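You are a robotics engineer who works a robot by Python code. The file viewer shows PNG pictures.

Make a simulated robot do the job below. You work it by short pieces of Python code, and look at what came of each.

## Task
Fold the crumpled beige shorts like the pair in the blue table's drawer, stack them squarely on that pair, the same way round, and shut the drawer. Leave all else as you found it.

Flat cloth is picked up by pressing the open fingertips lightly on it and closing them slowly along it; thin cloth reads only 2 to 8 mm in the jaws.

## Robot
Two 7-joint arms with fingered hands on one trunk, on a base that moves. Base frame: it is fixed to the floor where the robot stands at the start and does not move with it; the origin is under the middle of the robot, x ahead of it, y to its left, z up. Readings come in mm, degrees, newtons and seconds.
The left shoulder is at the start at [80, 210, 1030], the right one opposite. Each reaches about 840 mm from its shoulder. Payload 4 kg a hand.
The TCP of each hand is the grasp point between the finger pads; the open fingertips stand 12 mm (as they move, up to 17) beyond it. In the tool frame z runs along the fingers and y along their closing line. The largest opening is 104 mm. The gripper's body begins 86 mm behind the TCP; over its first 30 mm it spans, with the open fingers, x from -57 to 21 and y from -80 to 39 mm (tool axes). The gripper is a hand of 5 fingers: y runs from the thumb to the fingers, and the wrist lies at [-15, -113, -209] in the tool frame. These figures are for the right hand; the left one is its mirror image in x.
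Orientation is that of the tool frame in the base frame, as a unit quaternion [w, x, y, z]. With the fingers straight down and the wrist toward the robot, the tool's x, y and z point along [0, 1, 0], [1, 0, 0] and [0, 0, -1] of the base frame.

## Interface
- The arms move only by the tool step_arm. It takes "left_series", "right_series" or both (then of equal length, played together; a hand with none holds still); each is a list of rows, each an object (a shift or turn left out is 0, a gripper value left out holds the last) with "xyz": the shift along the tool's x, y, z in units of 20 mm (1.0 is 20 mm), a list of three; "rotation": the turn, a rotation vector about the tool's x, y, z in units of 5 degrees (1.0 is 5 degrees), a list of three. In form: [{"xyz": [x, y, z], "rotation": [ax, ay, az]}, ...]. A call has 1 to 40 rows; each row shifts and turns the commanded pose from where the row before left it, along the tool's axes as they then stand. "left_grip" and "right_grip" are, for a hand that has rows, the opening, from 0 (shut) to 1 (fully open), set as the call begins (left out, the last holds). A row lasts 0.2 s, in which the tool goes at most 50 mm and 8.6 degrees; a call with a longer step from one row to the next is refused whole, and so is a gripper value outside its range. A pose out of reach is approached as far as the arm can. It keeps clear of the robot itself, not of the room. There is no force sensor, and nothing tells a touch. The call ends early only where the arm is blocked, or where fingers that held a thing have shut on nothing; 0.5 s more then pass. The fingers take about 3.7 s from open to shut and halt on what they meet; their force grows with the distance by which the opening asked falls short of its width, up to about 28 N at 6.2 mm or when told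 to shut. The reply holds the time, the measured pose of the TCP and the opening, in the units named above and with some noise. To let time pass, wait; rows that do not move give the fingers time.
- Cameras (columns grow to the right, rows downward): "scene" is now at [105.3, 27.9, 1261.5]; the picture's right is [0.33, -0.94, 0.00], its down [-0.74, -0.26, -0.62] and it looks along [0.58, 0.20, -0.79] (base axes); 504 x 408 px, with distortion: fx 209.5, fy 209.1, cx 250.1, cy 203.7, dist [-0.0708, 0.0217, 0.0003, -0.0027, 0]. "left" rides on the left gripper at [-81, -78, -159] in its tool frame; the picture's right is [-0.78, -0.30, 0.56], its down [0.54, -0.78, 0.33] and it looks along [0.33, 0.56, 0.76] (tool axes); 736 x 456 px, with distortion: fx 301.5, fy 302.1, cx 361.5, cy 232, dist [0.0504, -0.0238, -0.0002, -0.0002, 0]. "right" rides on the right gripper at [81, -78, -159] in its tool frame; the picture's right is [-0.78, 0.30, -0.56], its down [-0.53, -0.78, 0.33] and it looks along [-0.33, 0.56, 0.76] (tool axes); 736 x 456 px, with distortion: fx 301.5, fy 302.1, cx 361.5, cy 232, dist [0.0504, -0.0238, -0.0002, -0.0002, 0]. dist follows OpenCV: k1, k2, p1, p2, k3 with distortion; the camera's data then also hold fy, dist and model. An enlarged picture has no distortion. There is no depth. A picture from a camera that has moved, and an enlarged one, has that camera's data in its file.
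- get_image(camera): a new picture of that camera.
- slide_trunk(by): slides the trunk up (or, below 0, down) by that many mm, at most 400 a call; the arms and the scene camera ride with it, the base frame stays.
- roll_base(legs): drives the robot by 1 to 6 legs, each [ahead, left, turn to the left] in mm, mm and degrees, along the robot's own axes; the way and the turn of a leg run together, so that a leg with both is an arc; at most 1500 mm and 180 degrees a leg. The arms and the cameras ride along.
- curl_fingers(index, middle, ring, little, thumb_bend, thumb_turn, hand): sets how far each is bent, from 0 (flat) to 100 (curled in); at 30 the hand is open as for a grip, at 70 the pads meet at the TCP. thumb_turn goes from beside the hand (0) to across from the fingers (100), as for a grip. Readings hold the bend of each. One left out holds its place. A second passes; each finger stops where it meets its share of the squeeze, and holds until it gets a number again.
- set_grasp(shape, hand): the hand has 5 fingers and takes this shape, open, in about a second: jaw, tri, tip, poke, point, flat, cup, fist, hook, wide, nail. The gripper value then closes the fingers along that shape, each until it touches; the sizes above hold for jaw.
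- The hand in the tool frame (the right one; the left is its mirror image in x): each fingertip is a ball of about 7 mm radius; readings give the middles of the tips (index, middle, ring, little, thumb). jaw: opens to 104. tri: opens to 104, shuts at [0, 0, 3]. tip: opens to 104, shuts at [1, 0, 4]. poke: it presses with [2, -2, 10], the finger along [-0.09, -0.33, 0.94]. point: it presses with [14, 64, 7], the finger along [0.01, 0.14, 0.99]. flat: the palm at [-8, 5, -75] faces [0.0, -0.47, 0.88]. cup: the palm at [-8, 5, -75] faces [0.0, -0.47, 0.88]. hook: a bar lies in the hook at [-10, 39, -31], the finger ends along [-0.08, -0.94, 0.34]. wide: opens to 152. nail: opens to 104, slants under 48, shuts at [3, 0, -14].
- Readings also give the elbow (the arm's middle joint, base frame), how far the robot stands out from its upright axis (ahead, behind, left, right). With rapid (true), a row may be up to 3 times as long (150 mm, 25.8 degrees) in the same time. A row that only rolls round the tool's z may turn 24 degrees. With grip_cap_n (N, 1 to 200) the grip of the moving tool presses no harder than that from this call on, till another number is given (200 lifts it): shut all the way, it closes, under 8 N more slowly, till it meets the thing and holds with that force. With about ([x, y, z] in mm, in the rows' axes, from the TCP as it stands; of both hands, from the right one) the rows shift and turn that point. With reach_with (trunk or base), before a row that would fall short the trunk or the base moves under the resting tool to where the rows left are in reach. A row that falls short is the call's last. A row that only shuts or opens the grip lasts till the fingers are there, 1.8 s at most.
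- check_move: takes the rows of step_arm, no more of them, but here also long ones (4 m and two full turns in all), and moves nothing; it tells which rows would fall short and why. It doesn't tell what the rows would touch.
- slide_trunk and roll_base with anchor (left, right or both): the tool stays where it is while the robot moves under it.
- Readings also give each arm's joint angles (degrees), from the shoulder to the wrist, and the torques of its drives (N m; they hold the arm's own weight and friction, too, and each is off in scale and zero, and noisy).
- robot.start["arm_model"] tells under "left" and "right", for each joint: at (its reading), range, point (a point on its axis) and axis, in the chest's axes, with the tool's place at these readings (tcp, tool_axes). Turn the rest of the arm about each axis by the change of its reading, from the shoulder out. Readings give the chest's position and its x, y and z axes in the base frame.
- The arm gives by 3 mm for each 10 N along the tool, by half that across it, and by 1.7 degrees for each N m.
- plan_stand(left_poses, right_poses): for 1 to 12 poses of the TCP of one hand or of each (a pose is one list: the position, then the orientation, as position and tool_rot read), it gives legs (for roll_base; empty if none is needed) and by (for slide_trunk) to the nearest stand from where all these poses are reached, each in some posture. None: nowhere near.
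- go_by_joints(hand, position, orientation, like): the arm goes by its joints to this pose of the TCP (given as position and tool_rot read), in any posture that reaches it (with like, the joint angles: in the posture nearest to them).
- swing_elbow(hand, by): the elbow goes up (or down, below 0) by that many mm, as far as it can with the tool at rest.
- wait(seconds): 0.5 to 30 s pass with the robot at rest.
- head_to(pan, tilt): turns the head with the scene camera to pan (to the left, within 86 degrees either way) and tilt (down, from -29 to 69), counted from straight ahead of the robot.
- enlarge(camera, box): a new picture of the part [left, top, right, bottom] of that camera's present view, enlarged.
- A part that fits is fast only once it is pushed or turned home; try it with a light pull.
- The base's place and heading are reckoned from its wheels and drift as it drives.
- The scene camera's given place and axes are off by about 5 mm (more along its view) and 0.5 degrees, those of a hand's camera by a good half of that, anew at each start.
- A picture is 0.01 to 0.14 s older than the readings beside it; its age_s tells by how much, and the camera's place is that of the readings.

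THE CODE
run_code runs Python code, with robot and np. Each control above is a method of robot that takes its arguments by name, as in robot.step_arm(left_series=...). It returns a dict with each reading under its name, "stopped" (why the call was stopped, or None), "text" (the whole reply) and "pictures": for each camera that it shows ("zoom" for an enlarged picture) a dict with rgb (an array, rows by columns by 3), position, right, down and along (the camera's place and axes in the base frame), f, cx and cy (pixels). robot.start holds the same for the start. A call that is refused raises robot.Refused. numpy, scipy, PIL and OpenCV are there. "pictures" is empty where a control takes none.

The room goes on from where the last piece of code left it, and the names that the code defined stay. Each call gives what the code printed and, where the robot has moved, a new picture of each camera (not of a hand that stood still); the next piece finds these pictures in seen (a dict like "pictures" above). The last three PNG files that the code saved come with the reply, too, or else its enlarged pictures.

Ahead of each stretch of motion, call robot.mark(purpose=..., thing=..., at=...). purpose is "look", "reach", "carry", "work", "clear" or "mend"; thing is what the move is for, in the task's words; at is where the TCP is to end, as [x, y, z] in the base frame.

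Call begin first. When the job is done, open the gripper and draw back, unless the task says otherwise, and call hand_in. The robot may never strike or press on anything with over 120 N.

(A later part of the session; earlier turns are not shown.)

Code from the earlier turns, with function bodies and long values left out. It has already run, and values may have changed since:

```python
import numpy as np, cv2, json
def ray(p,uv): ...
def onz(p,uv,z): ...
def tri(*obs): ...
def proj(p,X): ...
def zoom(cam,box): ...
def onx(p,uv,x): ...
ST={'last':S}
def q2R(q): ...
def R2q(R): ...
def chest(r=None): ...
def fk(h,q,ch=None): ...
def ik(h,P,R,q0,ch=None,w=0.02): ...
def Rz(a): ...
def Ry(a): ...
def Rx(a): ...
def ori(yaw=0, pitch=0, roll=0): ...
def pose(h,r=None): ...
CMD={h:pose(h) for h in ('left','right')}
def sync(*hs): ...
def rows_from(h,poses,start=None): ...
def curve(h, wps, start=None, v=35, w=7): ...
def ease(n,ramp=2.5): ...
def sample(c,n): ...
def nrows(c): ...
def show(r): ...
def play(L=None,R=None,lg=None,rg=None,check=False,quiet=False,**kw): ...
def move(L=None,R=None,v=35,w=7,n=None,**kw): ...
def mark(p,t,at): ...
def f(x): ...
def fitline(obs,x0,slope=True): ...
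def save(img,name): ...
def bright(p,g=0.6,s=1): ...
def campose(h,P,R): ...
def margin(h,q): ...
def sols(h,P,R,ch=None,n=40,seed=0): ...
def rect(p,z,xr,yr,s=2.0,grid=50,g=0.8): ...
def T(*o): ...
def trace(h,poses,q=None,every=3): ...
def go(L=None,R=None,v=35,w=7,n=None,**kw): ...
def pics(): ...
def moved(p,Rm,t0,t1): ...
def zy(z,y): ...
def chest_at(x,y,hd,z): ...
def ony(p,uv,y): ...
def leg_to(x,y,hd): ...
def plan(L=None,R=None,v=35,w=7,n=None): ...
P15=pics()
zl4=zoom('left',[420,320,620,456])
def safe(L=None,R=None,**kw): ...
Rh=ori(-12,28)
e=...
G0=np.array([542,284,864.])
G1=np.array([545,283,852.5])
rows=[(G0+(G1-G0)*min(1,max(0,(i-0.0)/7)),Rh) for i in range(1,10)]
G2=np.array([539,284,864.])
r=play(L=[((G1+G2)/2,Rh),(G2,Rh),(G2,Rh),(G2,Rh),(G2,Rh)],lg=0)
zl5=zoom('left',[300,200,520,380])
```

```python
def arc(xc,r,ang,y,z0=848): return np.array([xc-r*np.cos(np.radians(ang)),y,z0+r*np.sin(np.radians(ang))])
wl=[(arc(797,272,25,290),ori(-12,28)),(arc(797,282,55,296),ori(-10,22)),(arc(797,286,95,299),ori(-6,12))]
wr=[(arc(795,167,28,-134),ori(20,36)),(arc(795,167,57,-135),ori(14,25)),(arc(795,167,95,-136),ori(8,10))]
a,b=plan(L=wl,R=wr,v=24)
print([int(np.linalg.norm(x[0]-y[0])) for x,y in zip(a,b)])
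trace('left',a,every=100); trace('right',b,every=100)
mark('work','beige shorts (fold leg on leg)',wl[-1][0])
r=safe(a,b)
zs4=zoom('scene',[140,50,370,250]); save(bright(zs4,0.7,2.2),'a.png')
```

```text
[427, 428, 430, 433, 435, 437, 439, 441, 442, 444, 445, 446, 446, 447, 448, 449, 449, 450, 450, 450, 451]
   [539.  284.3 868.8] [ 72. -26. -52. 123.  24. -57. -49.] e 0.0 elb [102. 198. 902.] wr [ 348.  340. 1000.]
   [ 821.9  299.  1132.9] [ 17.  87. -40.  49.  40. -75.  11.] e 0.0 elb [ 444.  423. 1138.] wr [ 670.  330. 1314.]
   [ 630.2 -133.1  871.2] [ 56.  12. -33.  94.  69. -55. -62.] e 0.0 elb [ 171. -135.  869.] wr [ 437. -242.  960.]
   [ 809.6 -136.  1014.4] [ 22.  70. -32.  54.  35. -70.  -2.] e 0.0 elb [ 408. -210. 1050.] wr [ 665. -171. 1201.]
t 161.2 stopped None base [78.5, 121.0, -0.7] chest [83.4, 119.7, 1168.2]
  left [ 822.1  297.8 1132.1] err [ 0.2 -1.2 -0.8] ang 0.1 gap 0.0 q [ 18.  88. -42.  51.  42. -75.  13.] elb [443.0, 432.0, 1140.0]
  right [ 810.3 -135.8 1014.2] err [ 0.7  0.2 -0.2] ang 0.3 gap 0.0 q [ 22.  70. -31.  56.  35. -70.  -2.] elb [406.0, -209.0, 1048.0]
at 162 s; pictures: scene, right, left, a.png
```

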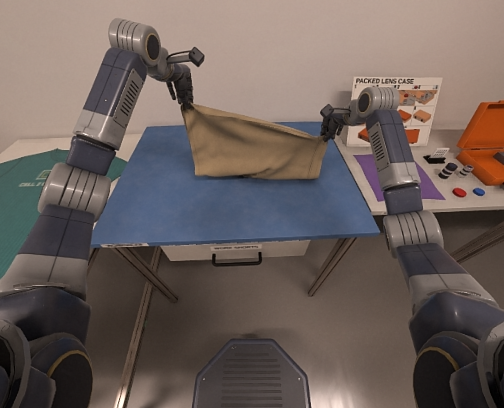

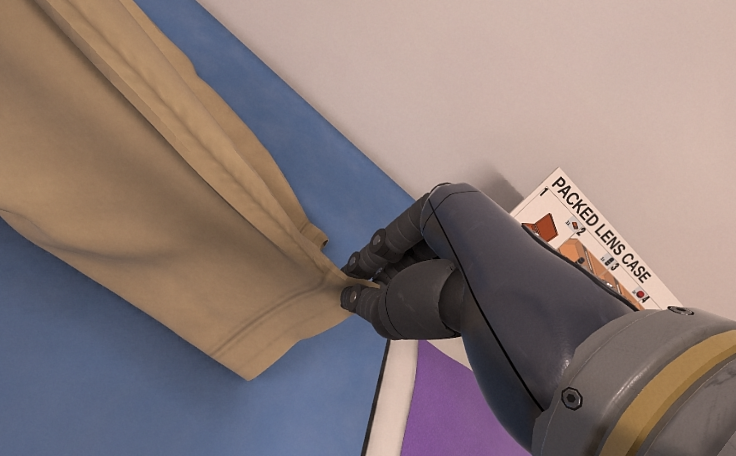

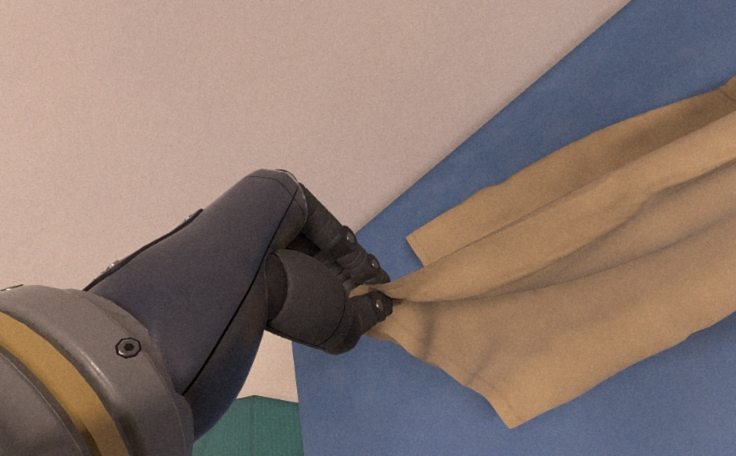

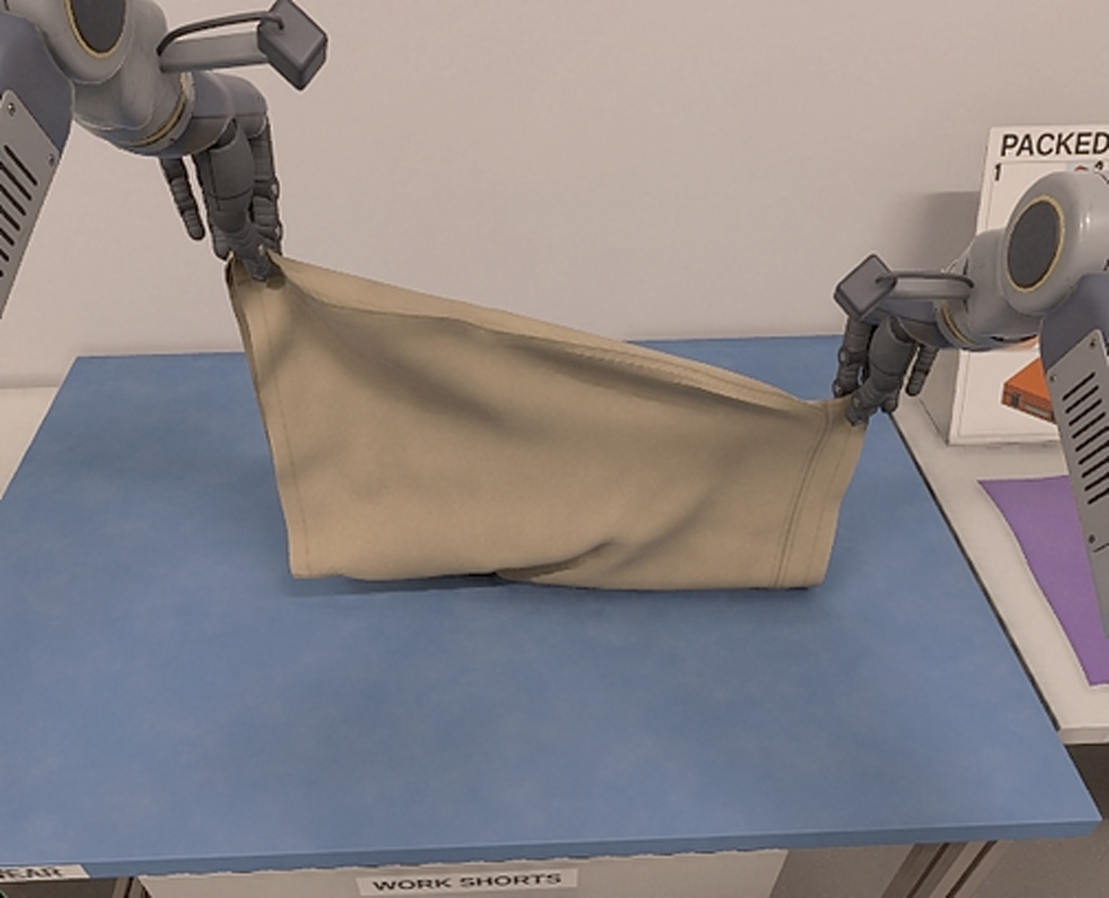

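```python
P16=dict(seen)
print('far hem',onz(P16['left'],(406,238),842),'far waist',onz(P16['right'],(328,240),850))
mark('work','beige shorts (fold leg on leg)',[1090,300,866])
r=robot.slide_trunk(by=60,anchor='both'); ST['last']=r
r=robot.roll_base(legs=[leg_to(355,105,0)],anchor='both'); ST['last']=r; show(r); sync()
r=robot.head_to(pan=0,tilt=60); ST['last']=r
zl6=zoom('left',[340,170,480,300]); zr6=zoom('right',[260,180,400,310])
```

```text
far hem [1108.2  323.6  842. ] far waist [ 977.2 -141.6  850. ]
t 170.4 stopped None base [348.3, 104.5, 0.4] chest [351.5, 105.8, 1227.6]
  left [ 814.5  303.2 1132.1] err [-7.4  4.2 -0.8] ang 0.3 gap 0.0 q [  44.   62.  -44.  124.   44. -106.   33.] elb [602.0, 508.0, 1075.0]
  right [ 804.9 -130.9 1014.7] err [-4.7  5.1  0.3] ang 0.6 gap 0.0 q [ 51.  26. -40. 126.  27. -96.   0.] elb [496.0, -202.0, 951.0]
at 172 s; pictures: scene, right, left, 199_zoom.png, 200_zoom.png
```

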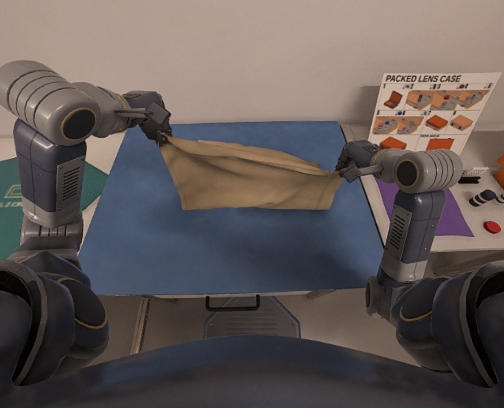

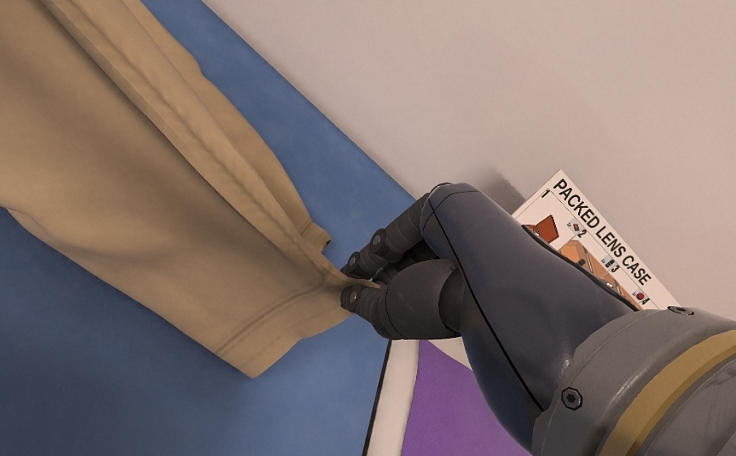

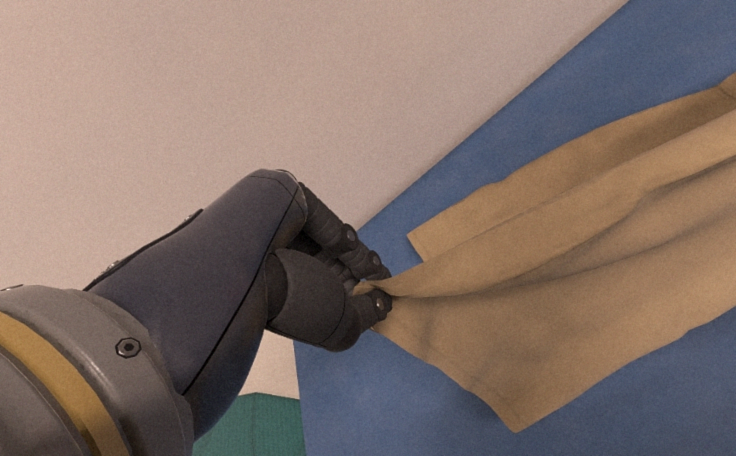

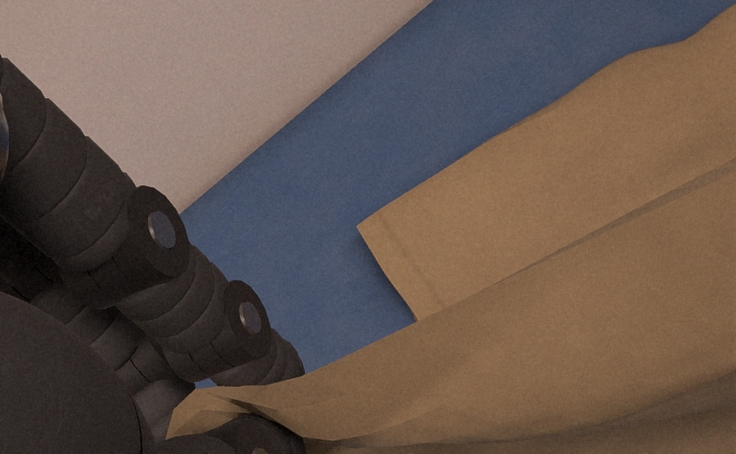

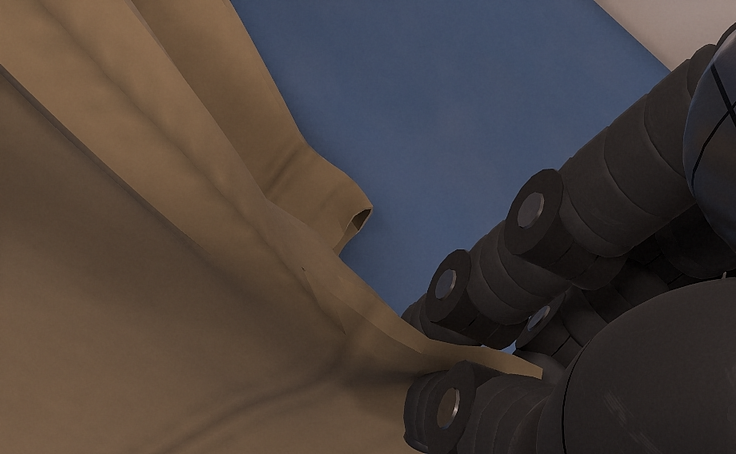

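```python
P17=pics()
FH=onz(zl6,(357,226),843); FW=onz(zr6,(373,207),853)
print(FH,FW,'centre waist',onz(P17['right'],(253,378),848),'inner hem',onz(P17['left'],(516,432),860))
TL=np.array([FH[0]-18,FH[1]-22,866]); TR=np.array([FW[0]-16,FW[1]+12,868])
wl=[(arc(792,290,122,302),ori(-5,8)),(arc(792,294,148,303),ori(-4,4)),(TL+[-6,0,40],ori(-4,2))]
wr=[(arc(790,168,120,-130),ori(5,4)),(arc(790,168,143,-128),ori(2,-2)),(TR+[-6,0,30],ori(0,-6))]
a,b=plan(L=wl,R=wr,v=20)
print([int(np.linalg.norm(x[0]-y[0])) for x,y in zip(a,b)],TL,TR)
trace('left',a,every=100); trace('right',b,every=100)
mark('work','beige shorts (fold leg on leg)',TL)
r=safe(a,b)
zs4=zoom('scene',[130,100,380,250]); save(rect(zs4,848,(700,1200),(-250,450),s=1.6,g=0.8),'a.png')
```

```text
[1106.9  324.9  843. ] [ 974.4 -139.8  853. ] centre waist [ 779.9 -144.3  848. ] inner hem [763.3 323.2 860. ]
[449, 449, 449, 449, 449, 449, 449, 449, 449, 449, 449, 449, 449, 449, 449, 449, 450, 450, 450, 450, 450, 450] [1088.9  302.9  866. ] [ 958.4 -127.8  868. ]
   [ 818.3  303.1 1131.8] [  44.   62.  -44.  123.   44. -106.   33.] e 0.0 elb [ 602.  506. 1075.] wr [ 666.  334. 1313.]
   [1082.9  302.9  906. ] [ 17.  64. -51.  41.  37. -54.  12.] e 0.0 elb [ 676.  409. 1085.] wr [ 964.  326. 1111.]
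   [ 806.9 -130.9 1014.5] [ 50.  27. -40. 125.  27. -96.   1.] e 0.0 elb [ 499. -205.  952.] wr [ 663. -167. 1201.]
   [ 952.4 -127.8  898. ] [ 30.  44. -41.  77.  22. -80.  12.] e 0.0 elb [ 594. -213.  999.] wr [ 861. -143. 1118.]
t 176.3 stopped None base [348.3, 104.5, 0.4] chest [353.2, 105.5, 1228.0]
  left [1083.2  302.5  905.6] err [ 0.3 -0.4 -0.4] ang 0.0 gap 0.0 q [ 18.  64. -52.  42.  38. -54.  13.] elb [674.0, 413.0, 1085.0]
  right [ 952.6 -128.2  898. ] err [ 0.2 -0.4  0. ] ang 0.2 gap 0.0 q [ 31.  43. -41.  78.  22. -80.  12.] elb [591.0, -213.0, 999.0]
at 176 s; pictures: scene, right, left, a.png
```

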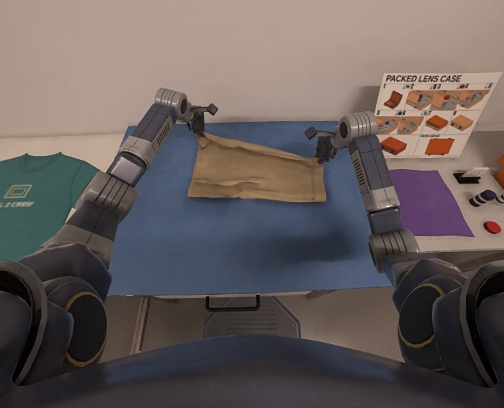

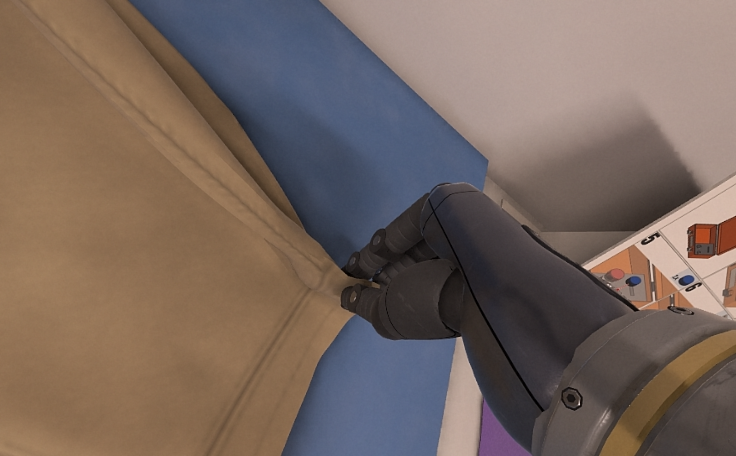

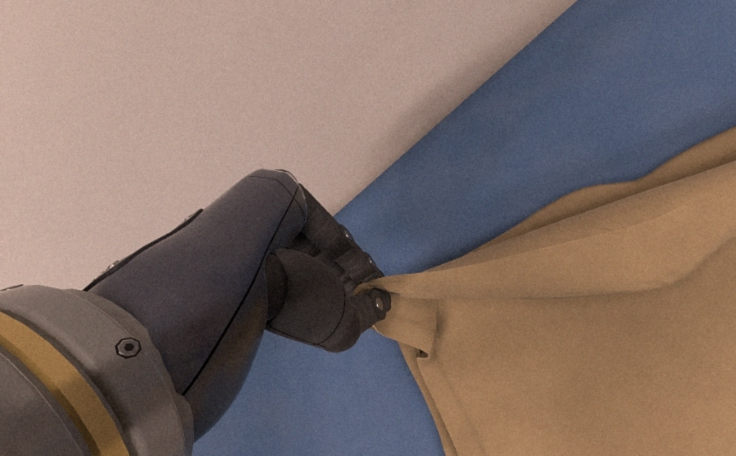

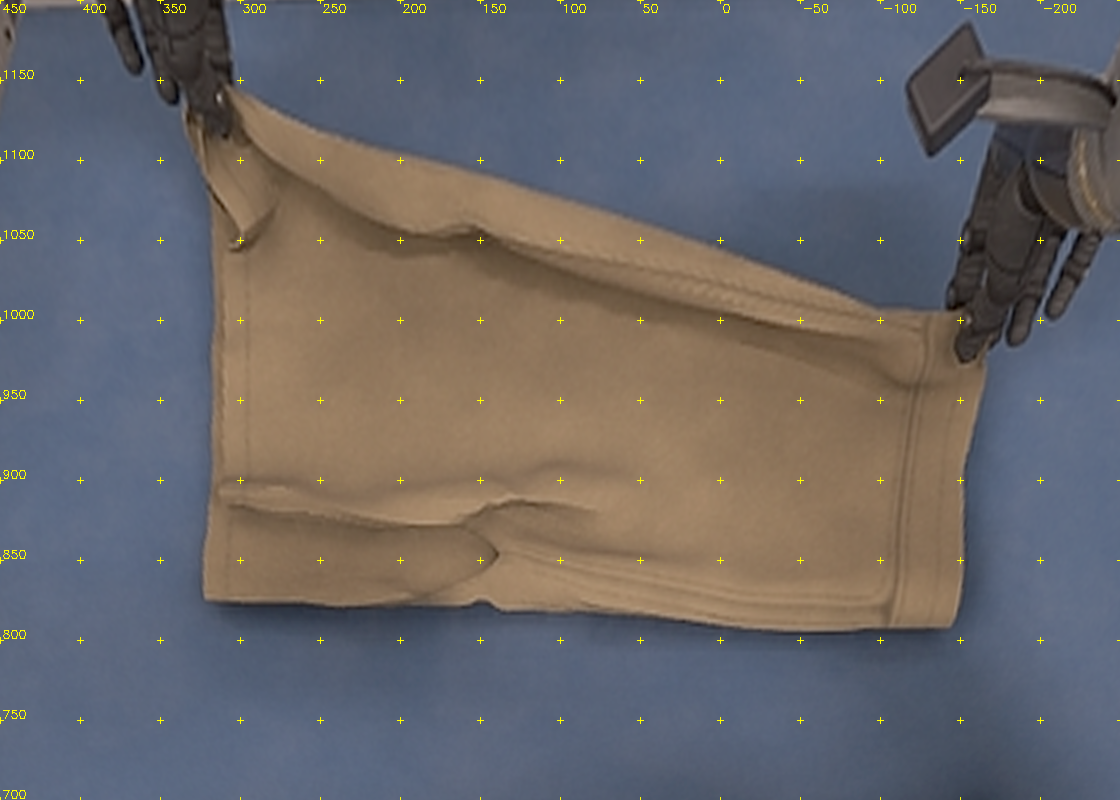

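```python
zs5=zoom('scene',[178,120,268,210]); save(bright(zs5,0.7,2.2),'a.png')
zl7=zoom('left',[340,220,580,400]); save(bright(zl7,0.6,1.5),'b.png')
zs6=zoom('scene',[250,135,340,210]); save(bright(zs6,0.7,2.2),'c.png')
```

```text
at 176 s; pictures: a.png, b.png, c.png
```

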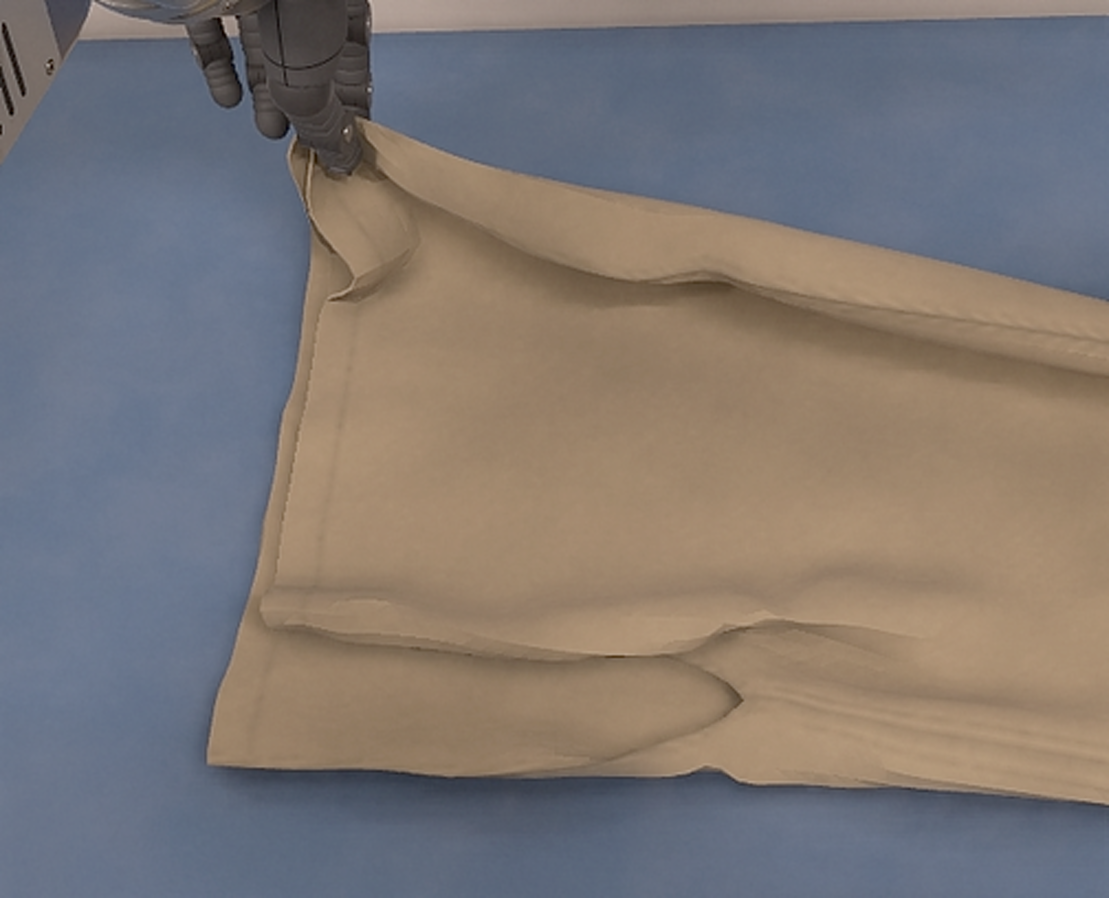

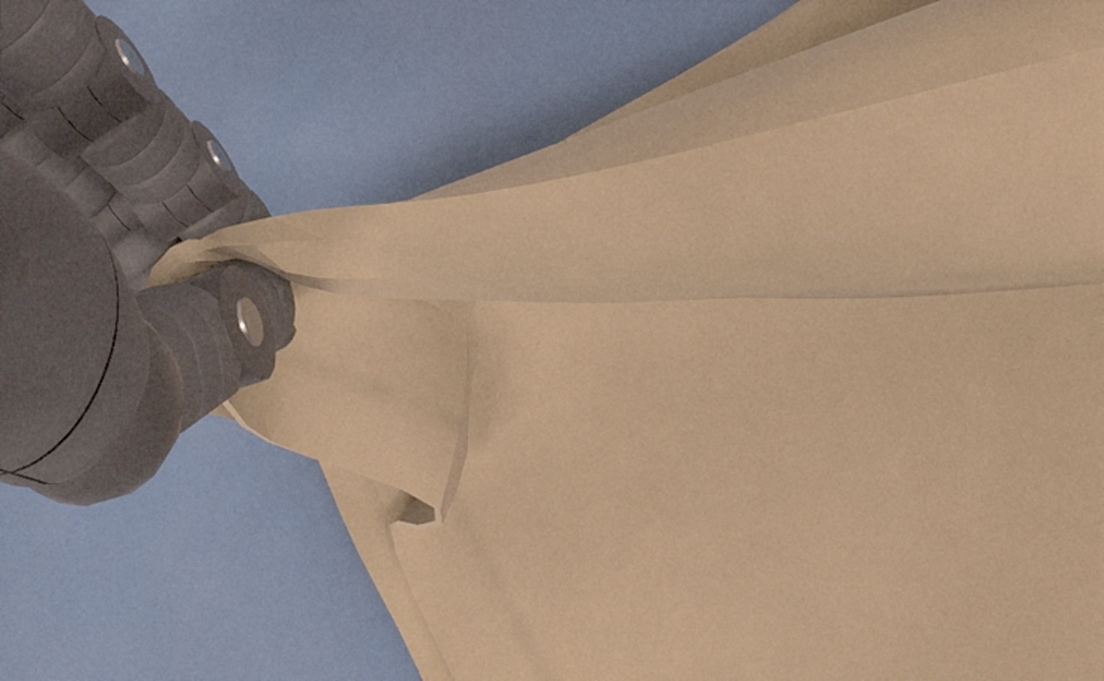

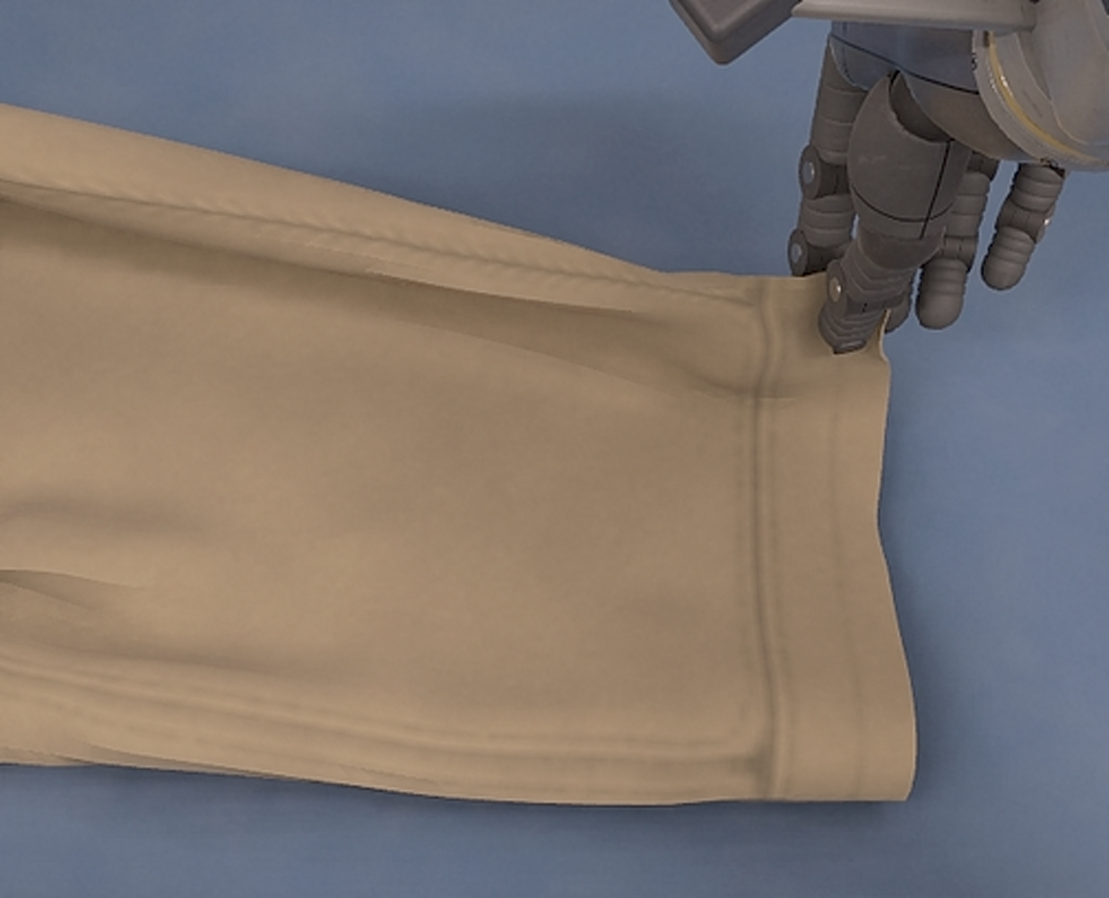

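```python
wl=[([990,302,1040],ori(-4,2)),([880,301,1118],ori(-4,0)),([785,300,1128],ori(-4,0))]
wr=[([895,-126,965],ori(0,-6)),([835,-124,1005],ori(0,-6)),([775,-123,1012],ori(0,-6))]
a,b=plan(L=wl,R=wr,v=24)
trace('left',a,every=100); trace('right',b,every=100)
mark('mend','beige shorts (fold leg on leg)',wl[-1][0])
r=safe(a,b)
zs4=zoom('scene',[130,100,380,250]); save(bright(zs4,0.7,2.2),'a.png')
```

```text
[1080.9  302.9  910.3] [ 18.  64. -52.  43.  38. -55.  13.] e 0.0 elb [ 675.  413. 1086.] wr [ 962.  326. 1116.]
   [ 785.  300. 1128.] [  46.   72.  -47.  120.   59. -113.   44.] e 0.0 elb [ 615.  527. 1124.] wr [ 673.  323. 1337.]
   [ 951.  -127.8  900.1] [ 30.  43. -41.  78.  22. -80.  12.] e 0.0 elb [ 594. -214.  998.] wr [ 860. -143. 1120.]
   [ 775. -123. 1012.] [  49.   41.  -49.  123.   32. -113.   24.] e 0.0 elb [ 545. -257.  994.] wr [ 684. -138. 1232.]
t 180.7 stopped None base [348.3, 104.5, 0.4] chest [351.8, 105.8, 1227.1]
  left [ 785.4  299.5 1127.7] err [ 0.4 -0.5 -0.3] ang 0.3 gap 0.0 q [  52.   81.  -55.  120.   66. -104.   49.] elb [595.0, 559.0, 1167.0]
  right [ 774.5 -123.2 1011.3] err [-0.5 -0.2 -0.7] ang 0.2 gap 0.0 q [  44.   38.  -42.  123.   28. -115.   19.] elb [544.0, -233.0, 981.0]
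at 181 s; pictures: scene, right, left, a.png
```

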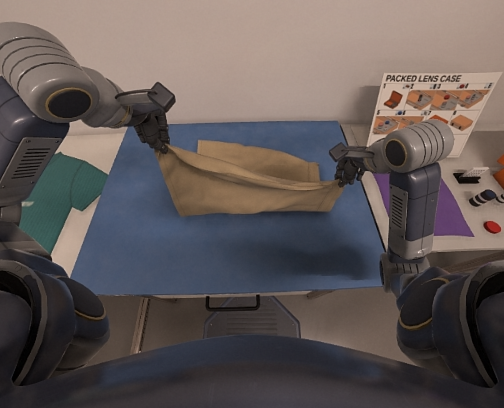

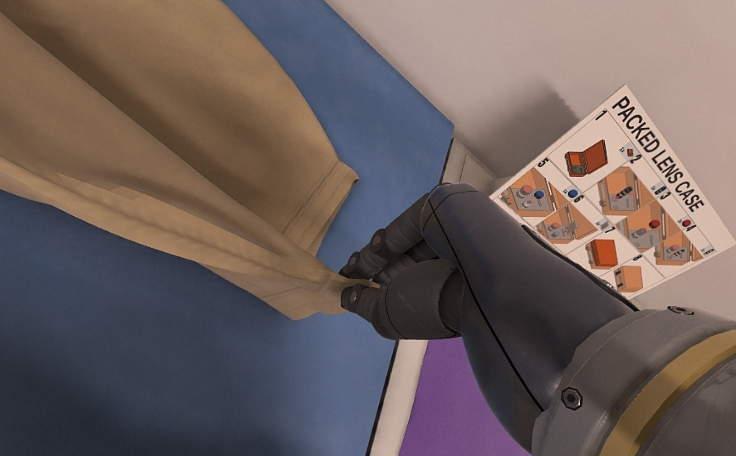

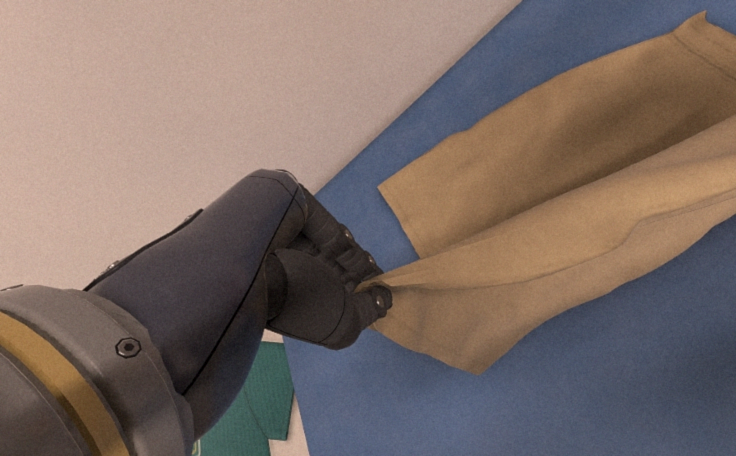

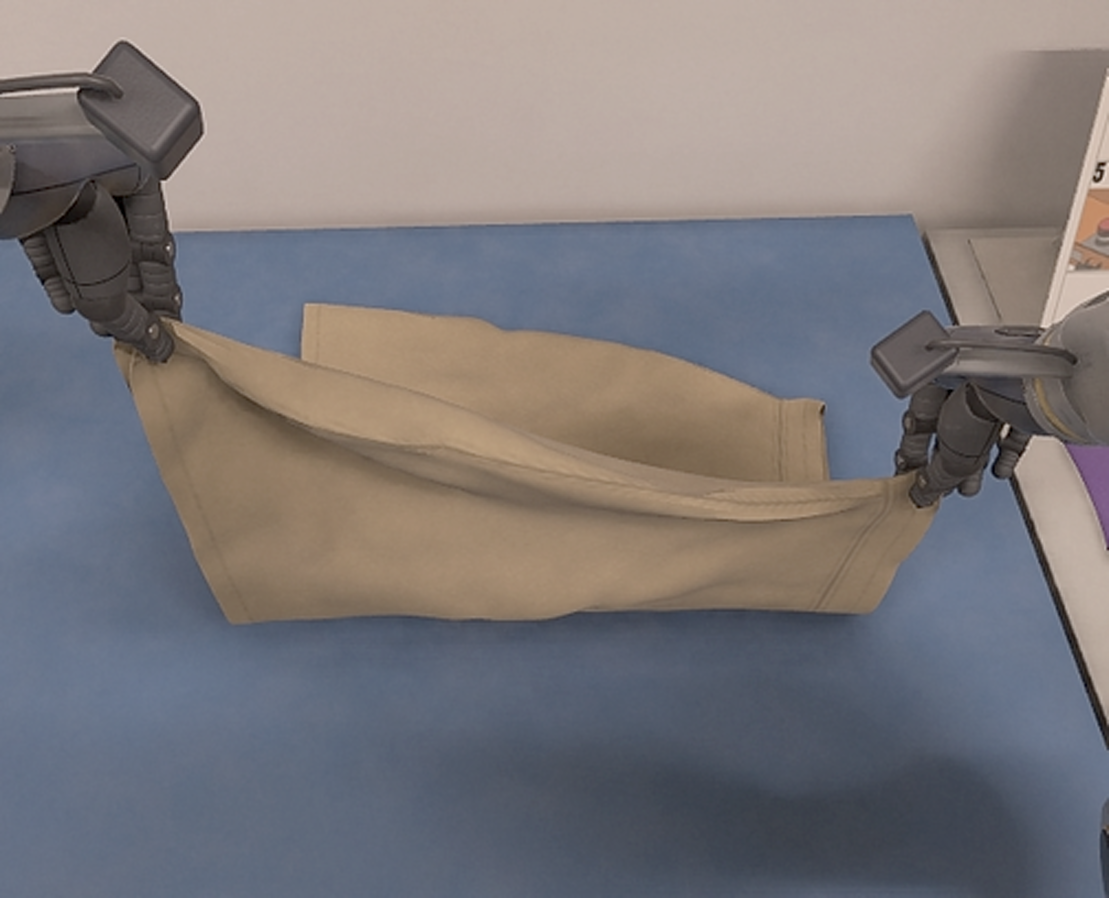

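```python
P18=pics()
X,e=tri((P18['left'],(478,375)),(zs4,(230/2.2,623/2.2))); print('inner',X,e,np.linalg.norm(X-pose('left')[0]))
print('far hem',tri((P18['left'],(377,187)),(zs4,(305/2.2,303/2.2))),'far waist',tri((P18['right'],(358,179)),(zs4,(826/2.2,403/2.2))))
print('waist fold',tri((P18['right'],(295,320)),(zs4,(872/2.2,613/2.2))))
mark('mend','beige shorts (fold leg on leg)',[1066,302,866])
r=robot.roll_base(legs=[[38,0,0]]); ST['last']=r; sync(); show(r)
```

```text
inner [739.7 323.3 879.6] [1.9, 1.9] 253.42003191829673
far hem (array([1127.9,  332.3,  817. ]), [0.4, 0.4]) far waist (array([ 921.9, -122.6,  911.1]), [1.4, 1.4])
waist fold (array([ 766.3, -148.3,  852.3]), [1.7, 1.7])
t 183.3 stopped None base [385.4, 108.5, 0.2] chest [390.3, 106.1, 1227.2]
  left [ 823.9  299.  1127.1] err [0. 0. 0.] ang 0.0 gap 0.0 q [  52.   81.  -54.  120.   66. -104.   49.] elb [633.0, 558.0, 1167.0]
  right [ 812.4 -123.5 1011.4] err [0. 0. 0.] ang 0.0 gap 0.0 q [  44.   38.  -42.  123.   28. -115.   19.] elb [582.0, -233.0, 981.0]
at 183 s; pictures: scene, right, left
```

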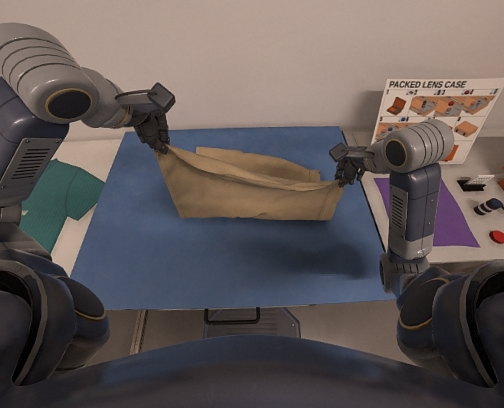

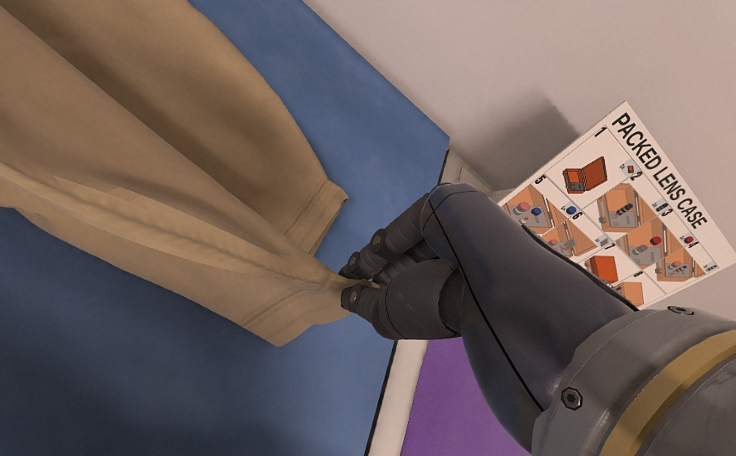

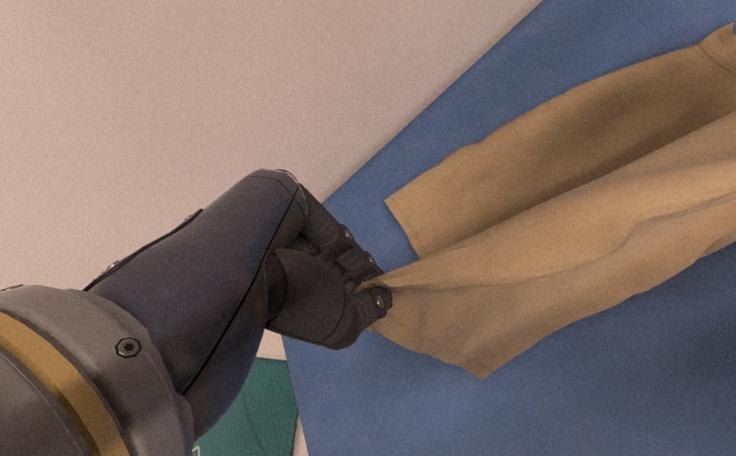

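```python
wl=[([878,301,1098],ori(-4,-4)),([950,302,1030],ori(-4,-12)),([1020,302,945],ori(-4,-16)),([1066,302,874],ori(-4,-16))]
wr=[([838,-124,995],ori(0,-10)),([880,-125,955],ori(0,-18)),([922,-126,908],ori(0,-26)),([953,-126,874],ori(0,-30))]
a,b=plan(L=wl,R=wr,v=20)
trace('left',a,every=100); trace('right',b,every=100)
r=safe(a,b)
zs4=zoom('scene',[150,110,360,250]); save(rect(zs4,852,(700,1200),(-250,450),s=1.6,g=0.8),'a.png')
```

```text
[ 827.4  299.2 1125.6] [  52.   80.  -55.  119.   65. -103.   48.] e 0.0 elb [ 635.  557. 1165.] wr [ 716.  322. 1335.]
   [1066.  302.  874.] [ 17.  71. -69.  34.  58. -65.  12.] e 0.0 elb [ 731.  415. 1123.] wr [1016.  321. 1106.]
   [ 814.  -123.5 1010.6] [  49.   41.  -49.  122.   32. -113.   23.] e 0.0 elb [ 583. -256.  993.] wr [ 724. -138. 1231.]
   [ 953. -126.  874.] [ 26.  56. -48.  58.  37. -93.  14.] e 0.0 elb [ 678. -224. 1046.] wr [ 959. -141. 1112.]
t 190.8 stopped None base [385.2, 108.5, 0.2] chest [390.4, 105.8, 1227.2]
  left [1065.6  301.3  874.2] err [-0.4 -0.7  0.2] ang 0.4 gap 0.0 q [ 17.  71. -70.  36.  58. -65.  13.] elb [728.0, 418.0, 1123.0]
  right [ 953.  -126.2  874.7] err [ 0.  -0.2  0.7] ang 0.4 gap 0.0 q [ 24.  53. -41.  59.  31. -95.  11.] elb [672.0, -210.0, 1035.0]
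at 191 s; pictures: scene, right, left, a.png
```

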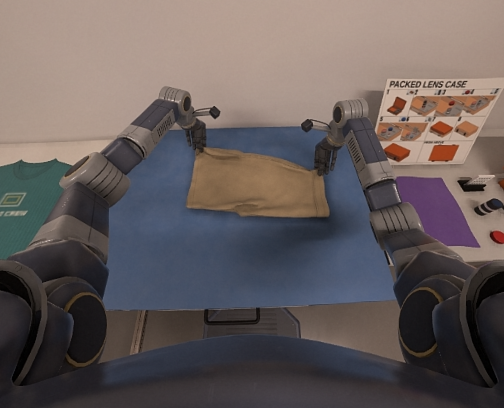

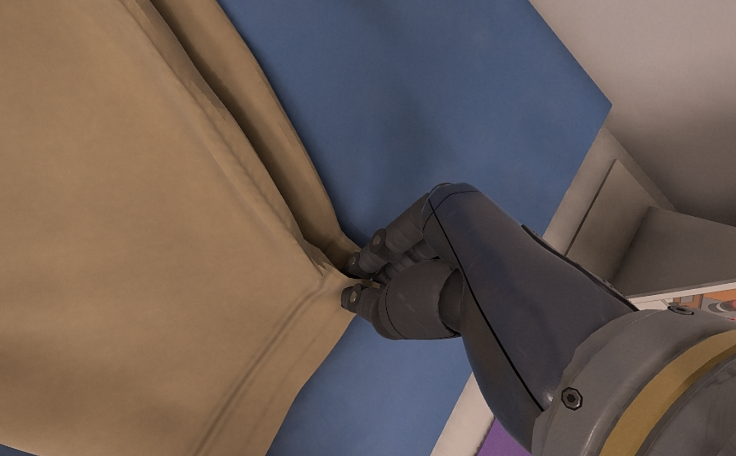

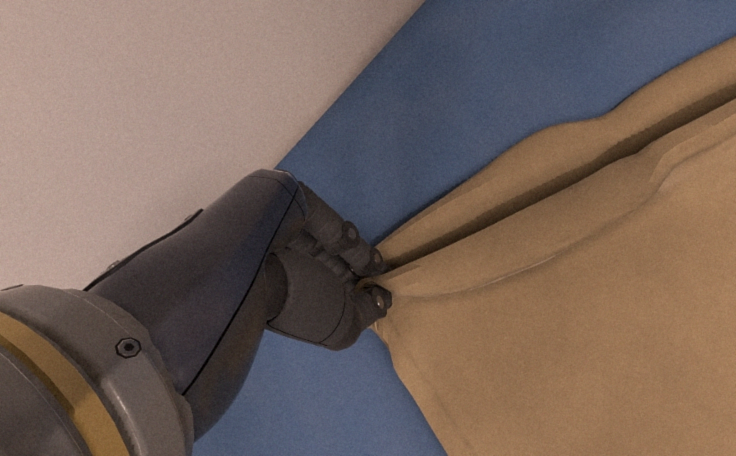

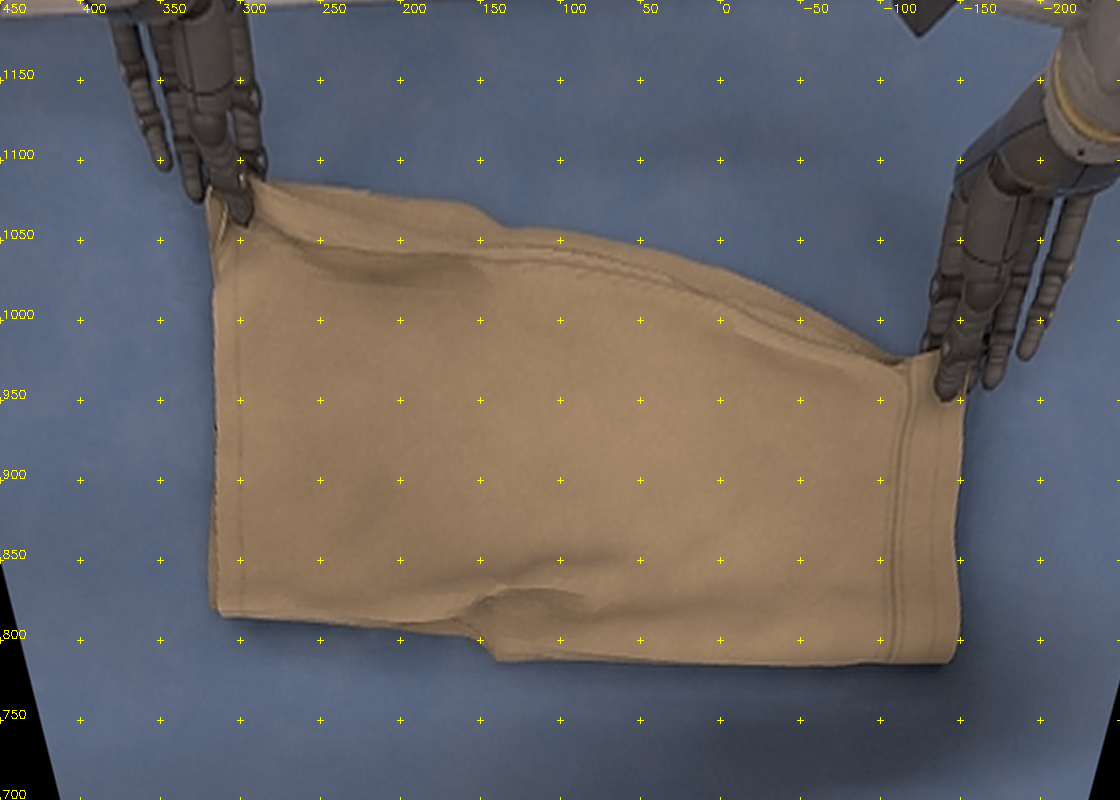

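```python
RL=ori(-4,-16); RR=ori(0,-30)
mark('work','beige shorts (fold leg on leg)',[1076,302,866])
r=go(L=[([1076,302,866],RL)],R=[([959,-126,870],RR)],v=8,quiet=True)
mark('clear','beige shorts',[1095,305,930])
r=play([CMD['left']]*4,[CMD['right']]*4,lg=0.24,rg=0.22,quiet=True); print(r['left_finger_gap'],r['right_finger_gap'])
wl=[([1096,302,872],ori(-4,-12)),([1112,304,890],ori(-4,-5)),([1100,320,950],ori(-4,4))]
wr=[([978,-126,876],ori(0,-26)),([995,-130,895],ori(0,-20)),([985,-165,950],ori(5,-6))]
r=go(L=wl,R=wr,v=16)
zs4=zoom('scene',[150,110,360,250]); save(rect(zs4,852,(700,1200),(-250,450),s=1.6,g=0.8),'a.png')
```

```text
23.7 23.2
t 196.8 stopped None base [385.2, 108.5, 0.2] chest [390.2, 105.8, 1226.4]
  left [1099.7  320.   950.7] err [-0.3  0.   0.7] ang 0.1 gap 23.7 q [ 30.  71. -72.  56.  50. -55.  22.] elb [700.0, 473.0, 1124.0]
  right [ 984.5 -165.5  950.6] err [-0.5 -0.5  0.6] ang 0.4 gap 23.2 q [ 36.  50. -40.  80.  31. -86.   4.] elb [637.0, -242.0, 1020.0]
at 197 s; pictures: scene, right, left, a.png
```

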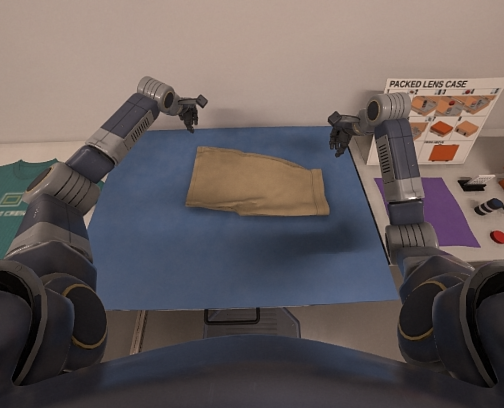

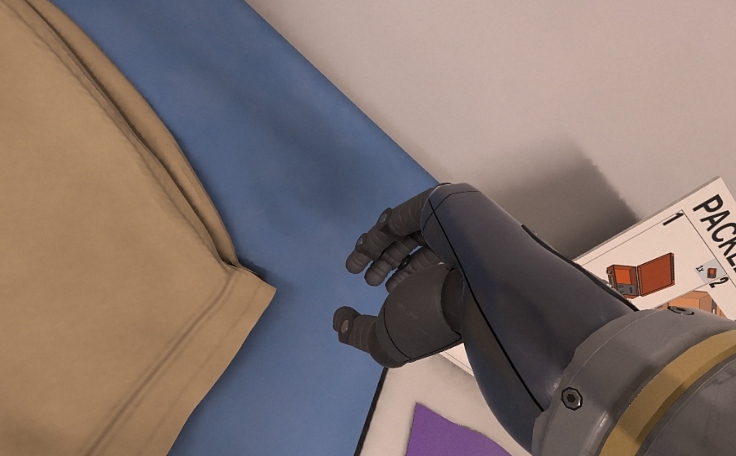

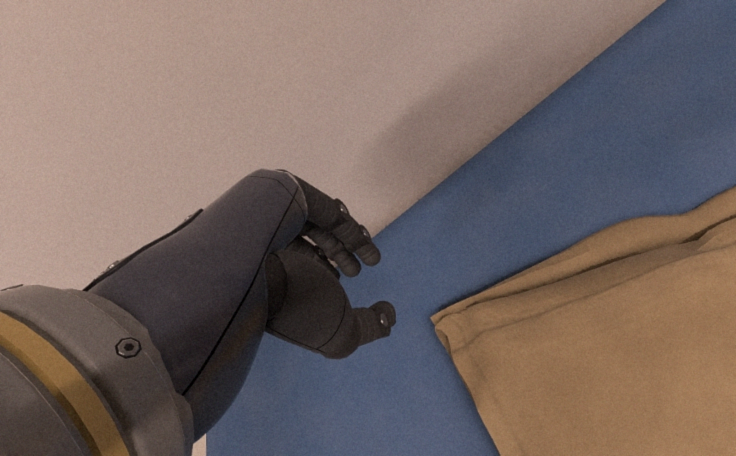

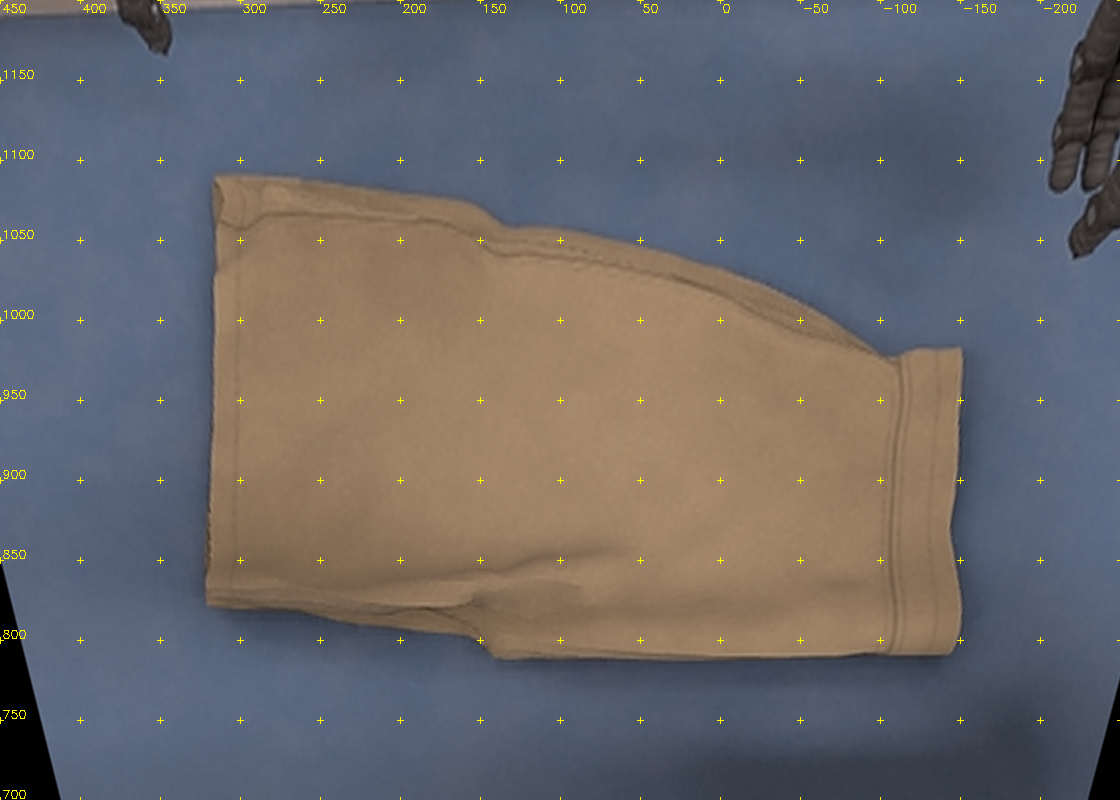

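```python
P19=dict(seen)
zs5=zoom('scene',[275,155,345,225]); save(bright(zs5,0.7,2.2),'a.png')
zr7=zoom('right',[130,200,330,456]); save(bright(zr7,0.6,1.6),'b.png')
zl7=zoom('left',[410,190,736,456]); save(bright(zl7,0.6,1.5),'c.png')
```

```text
at 197 s; pictures: a.png, b.png, c.png
```

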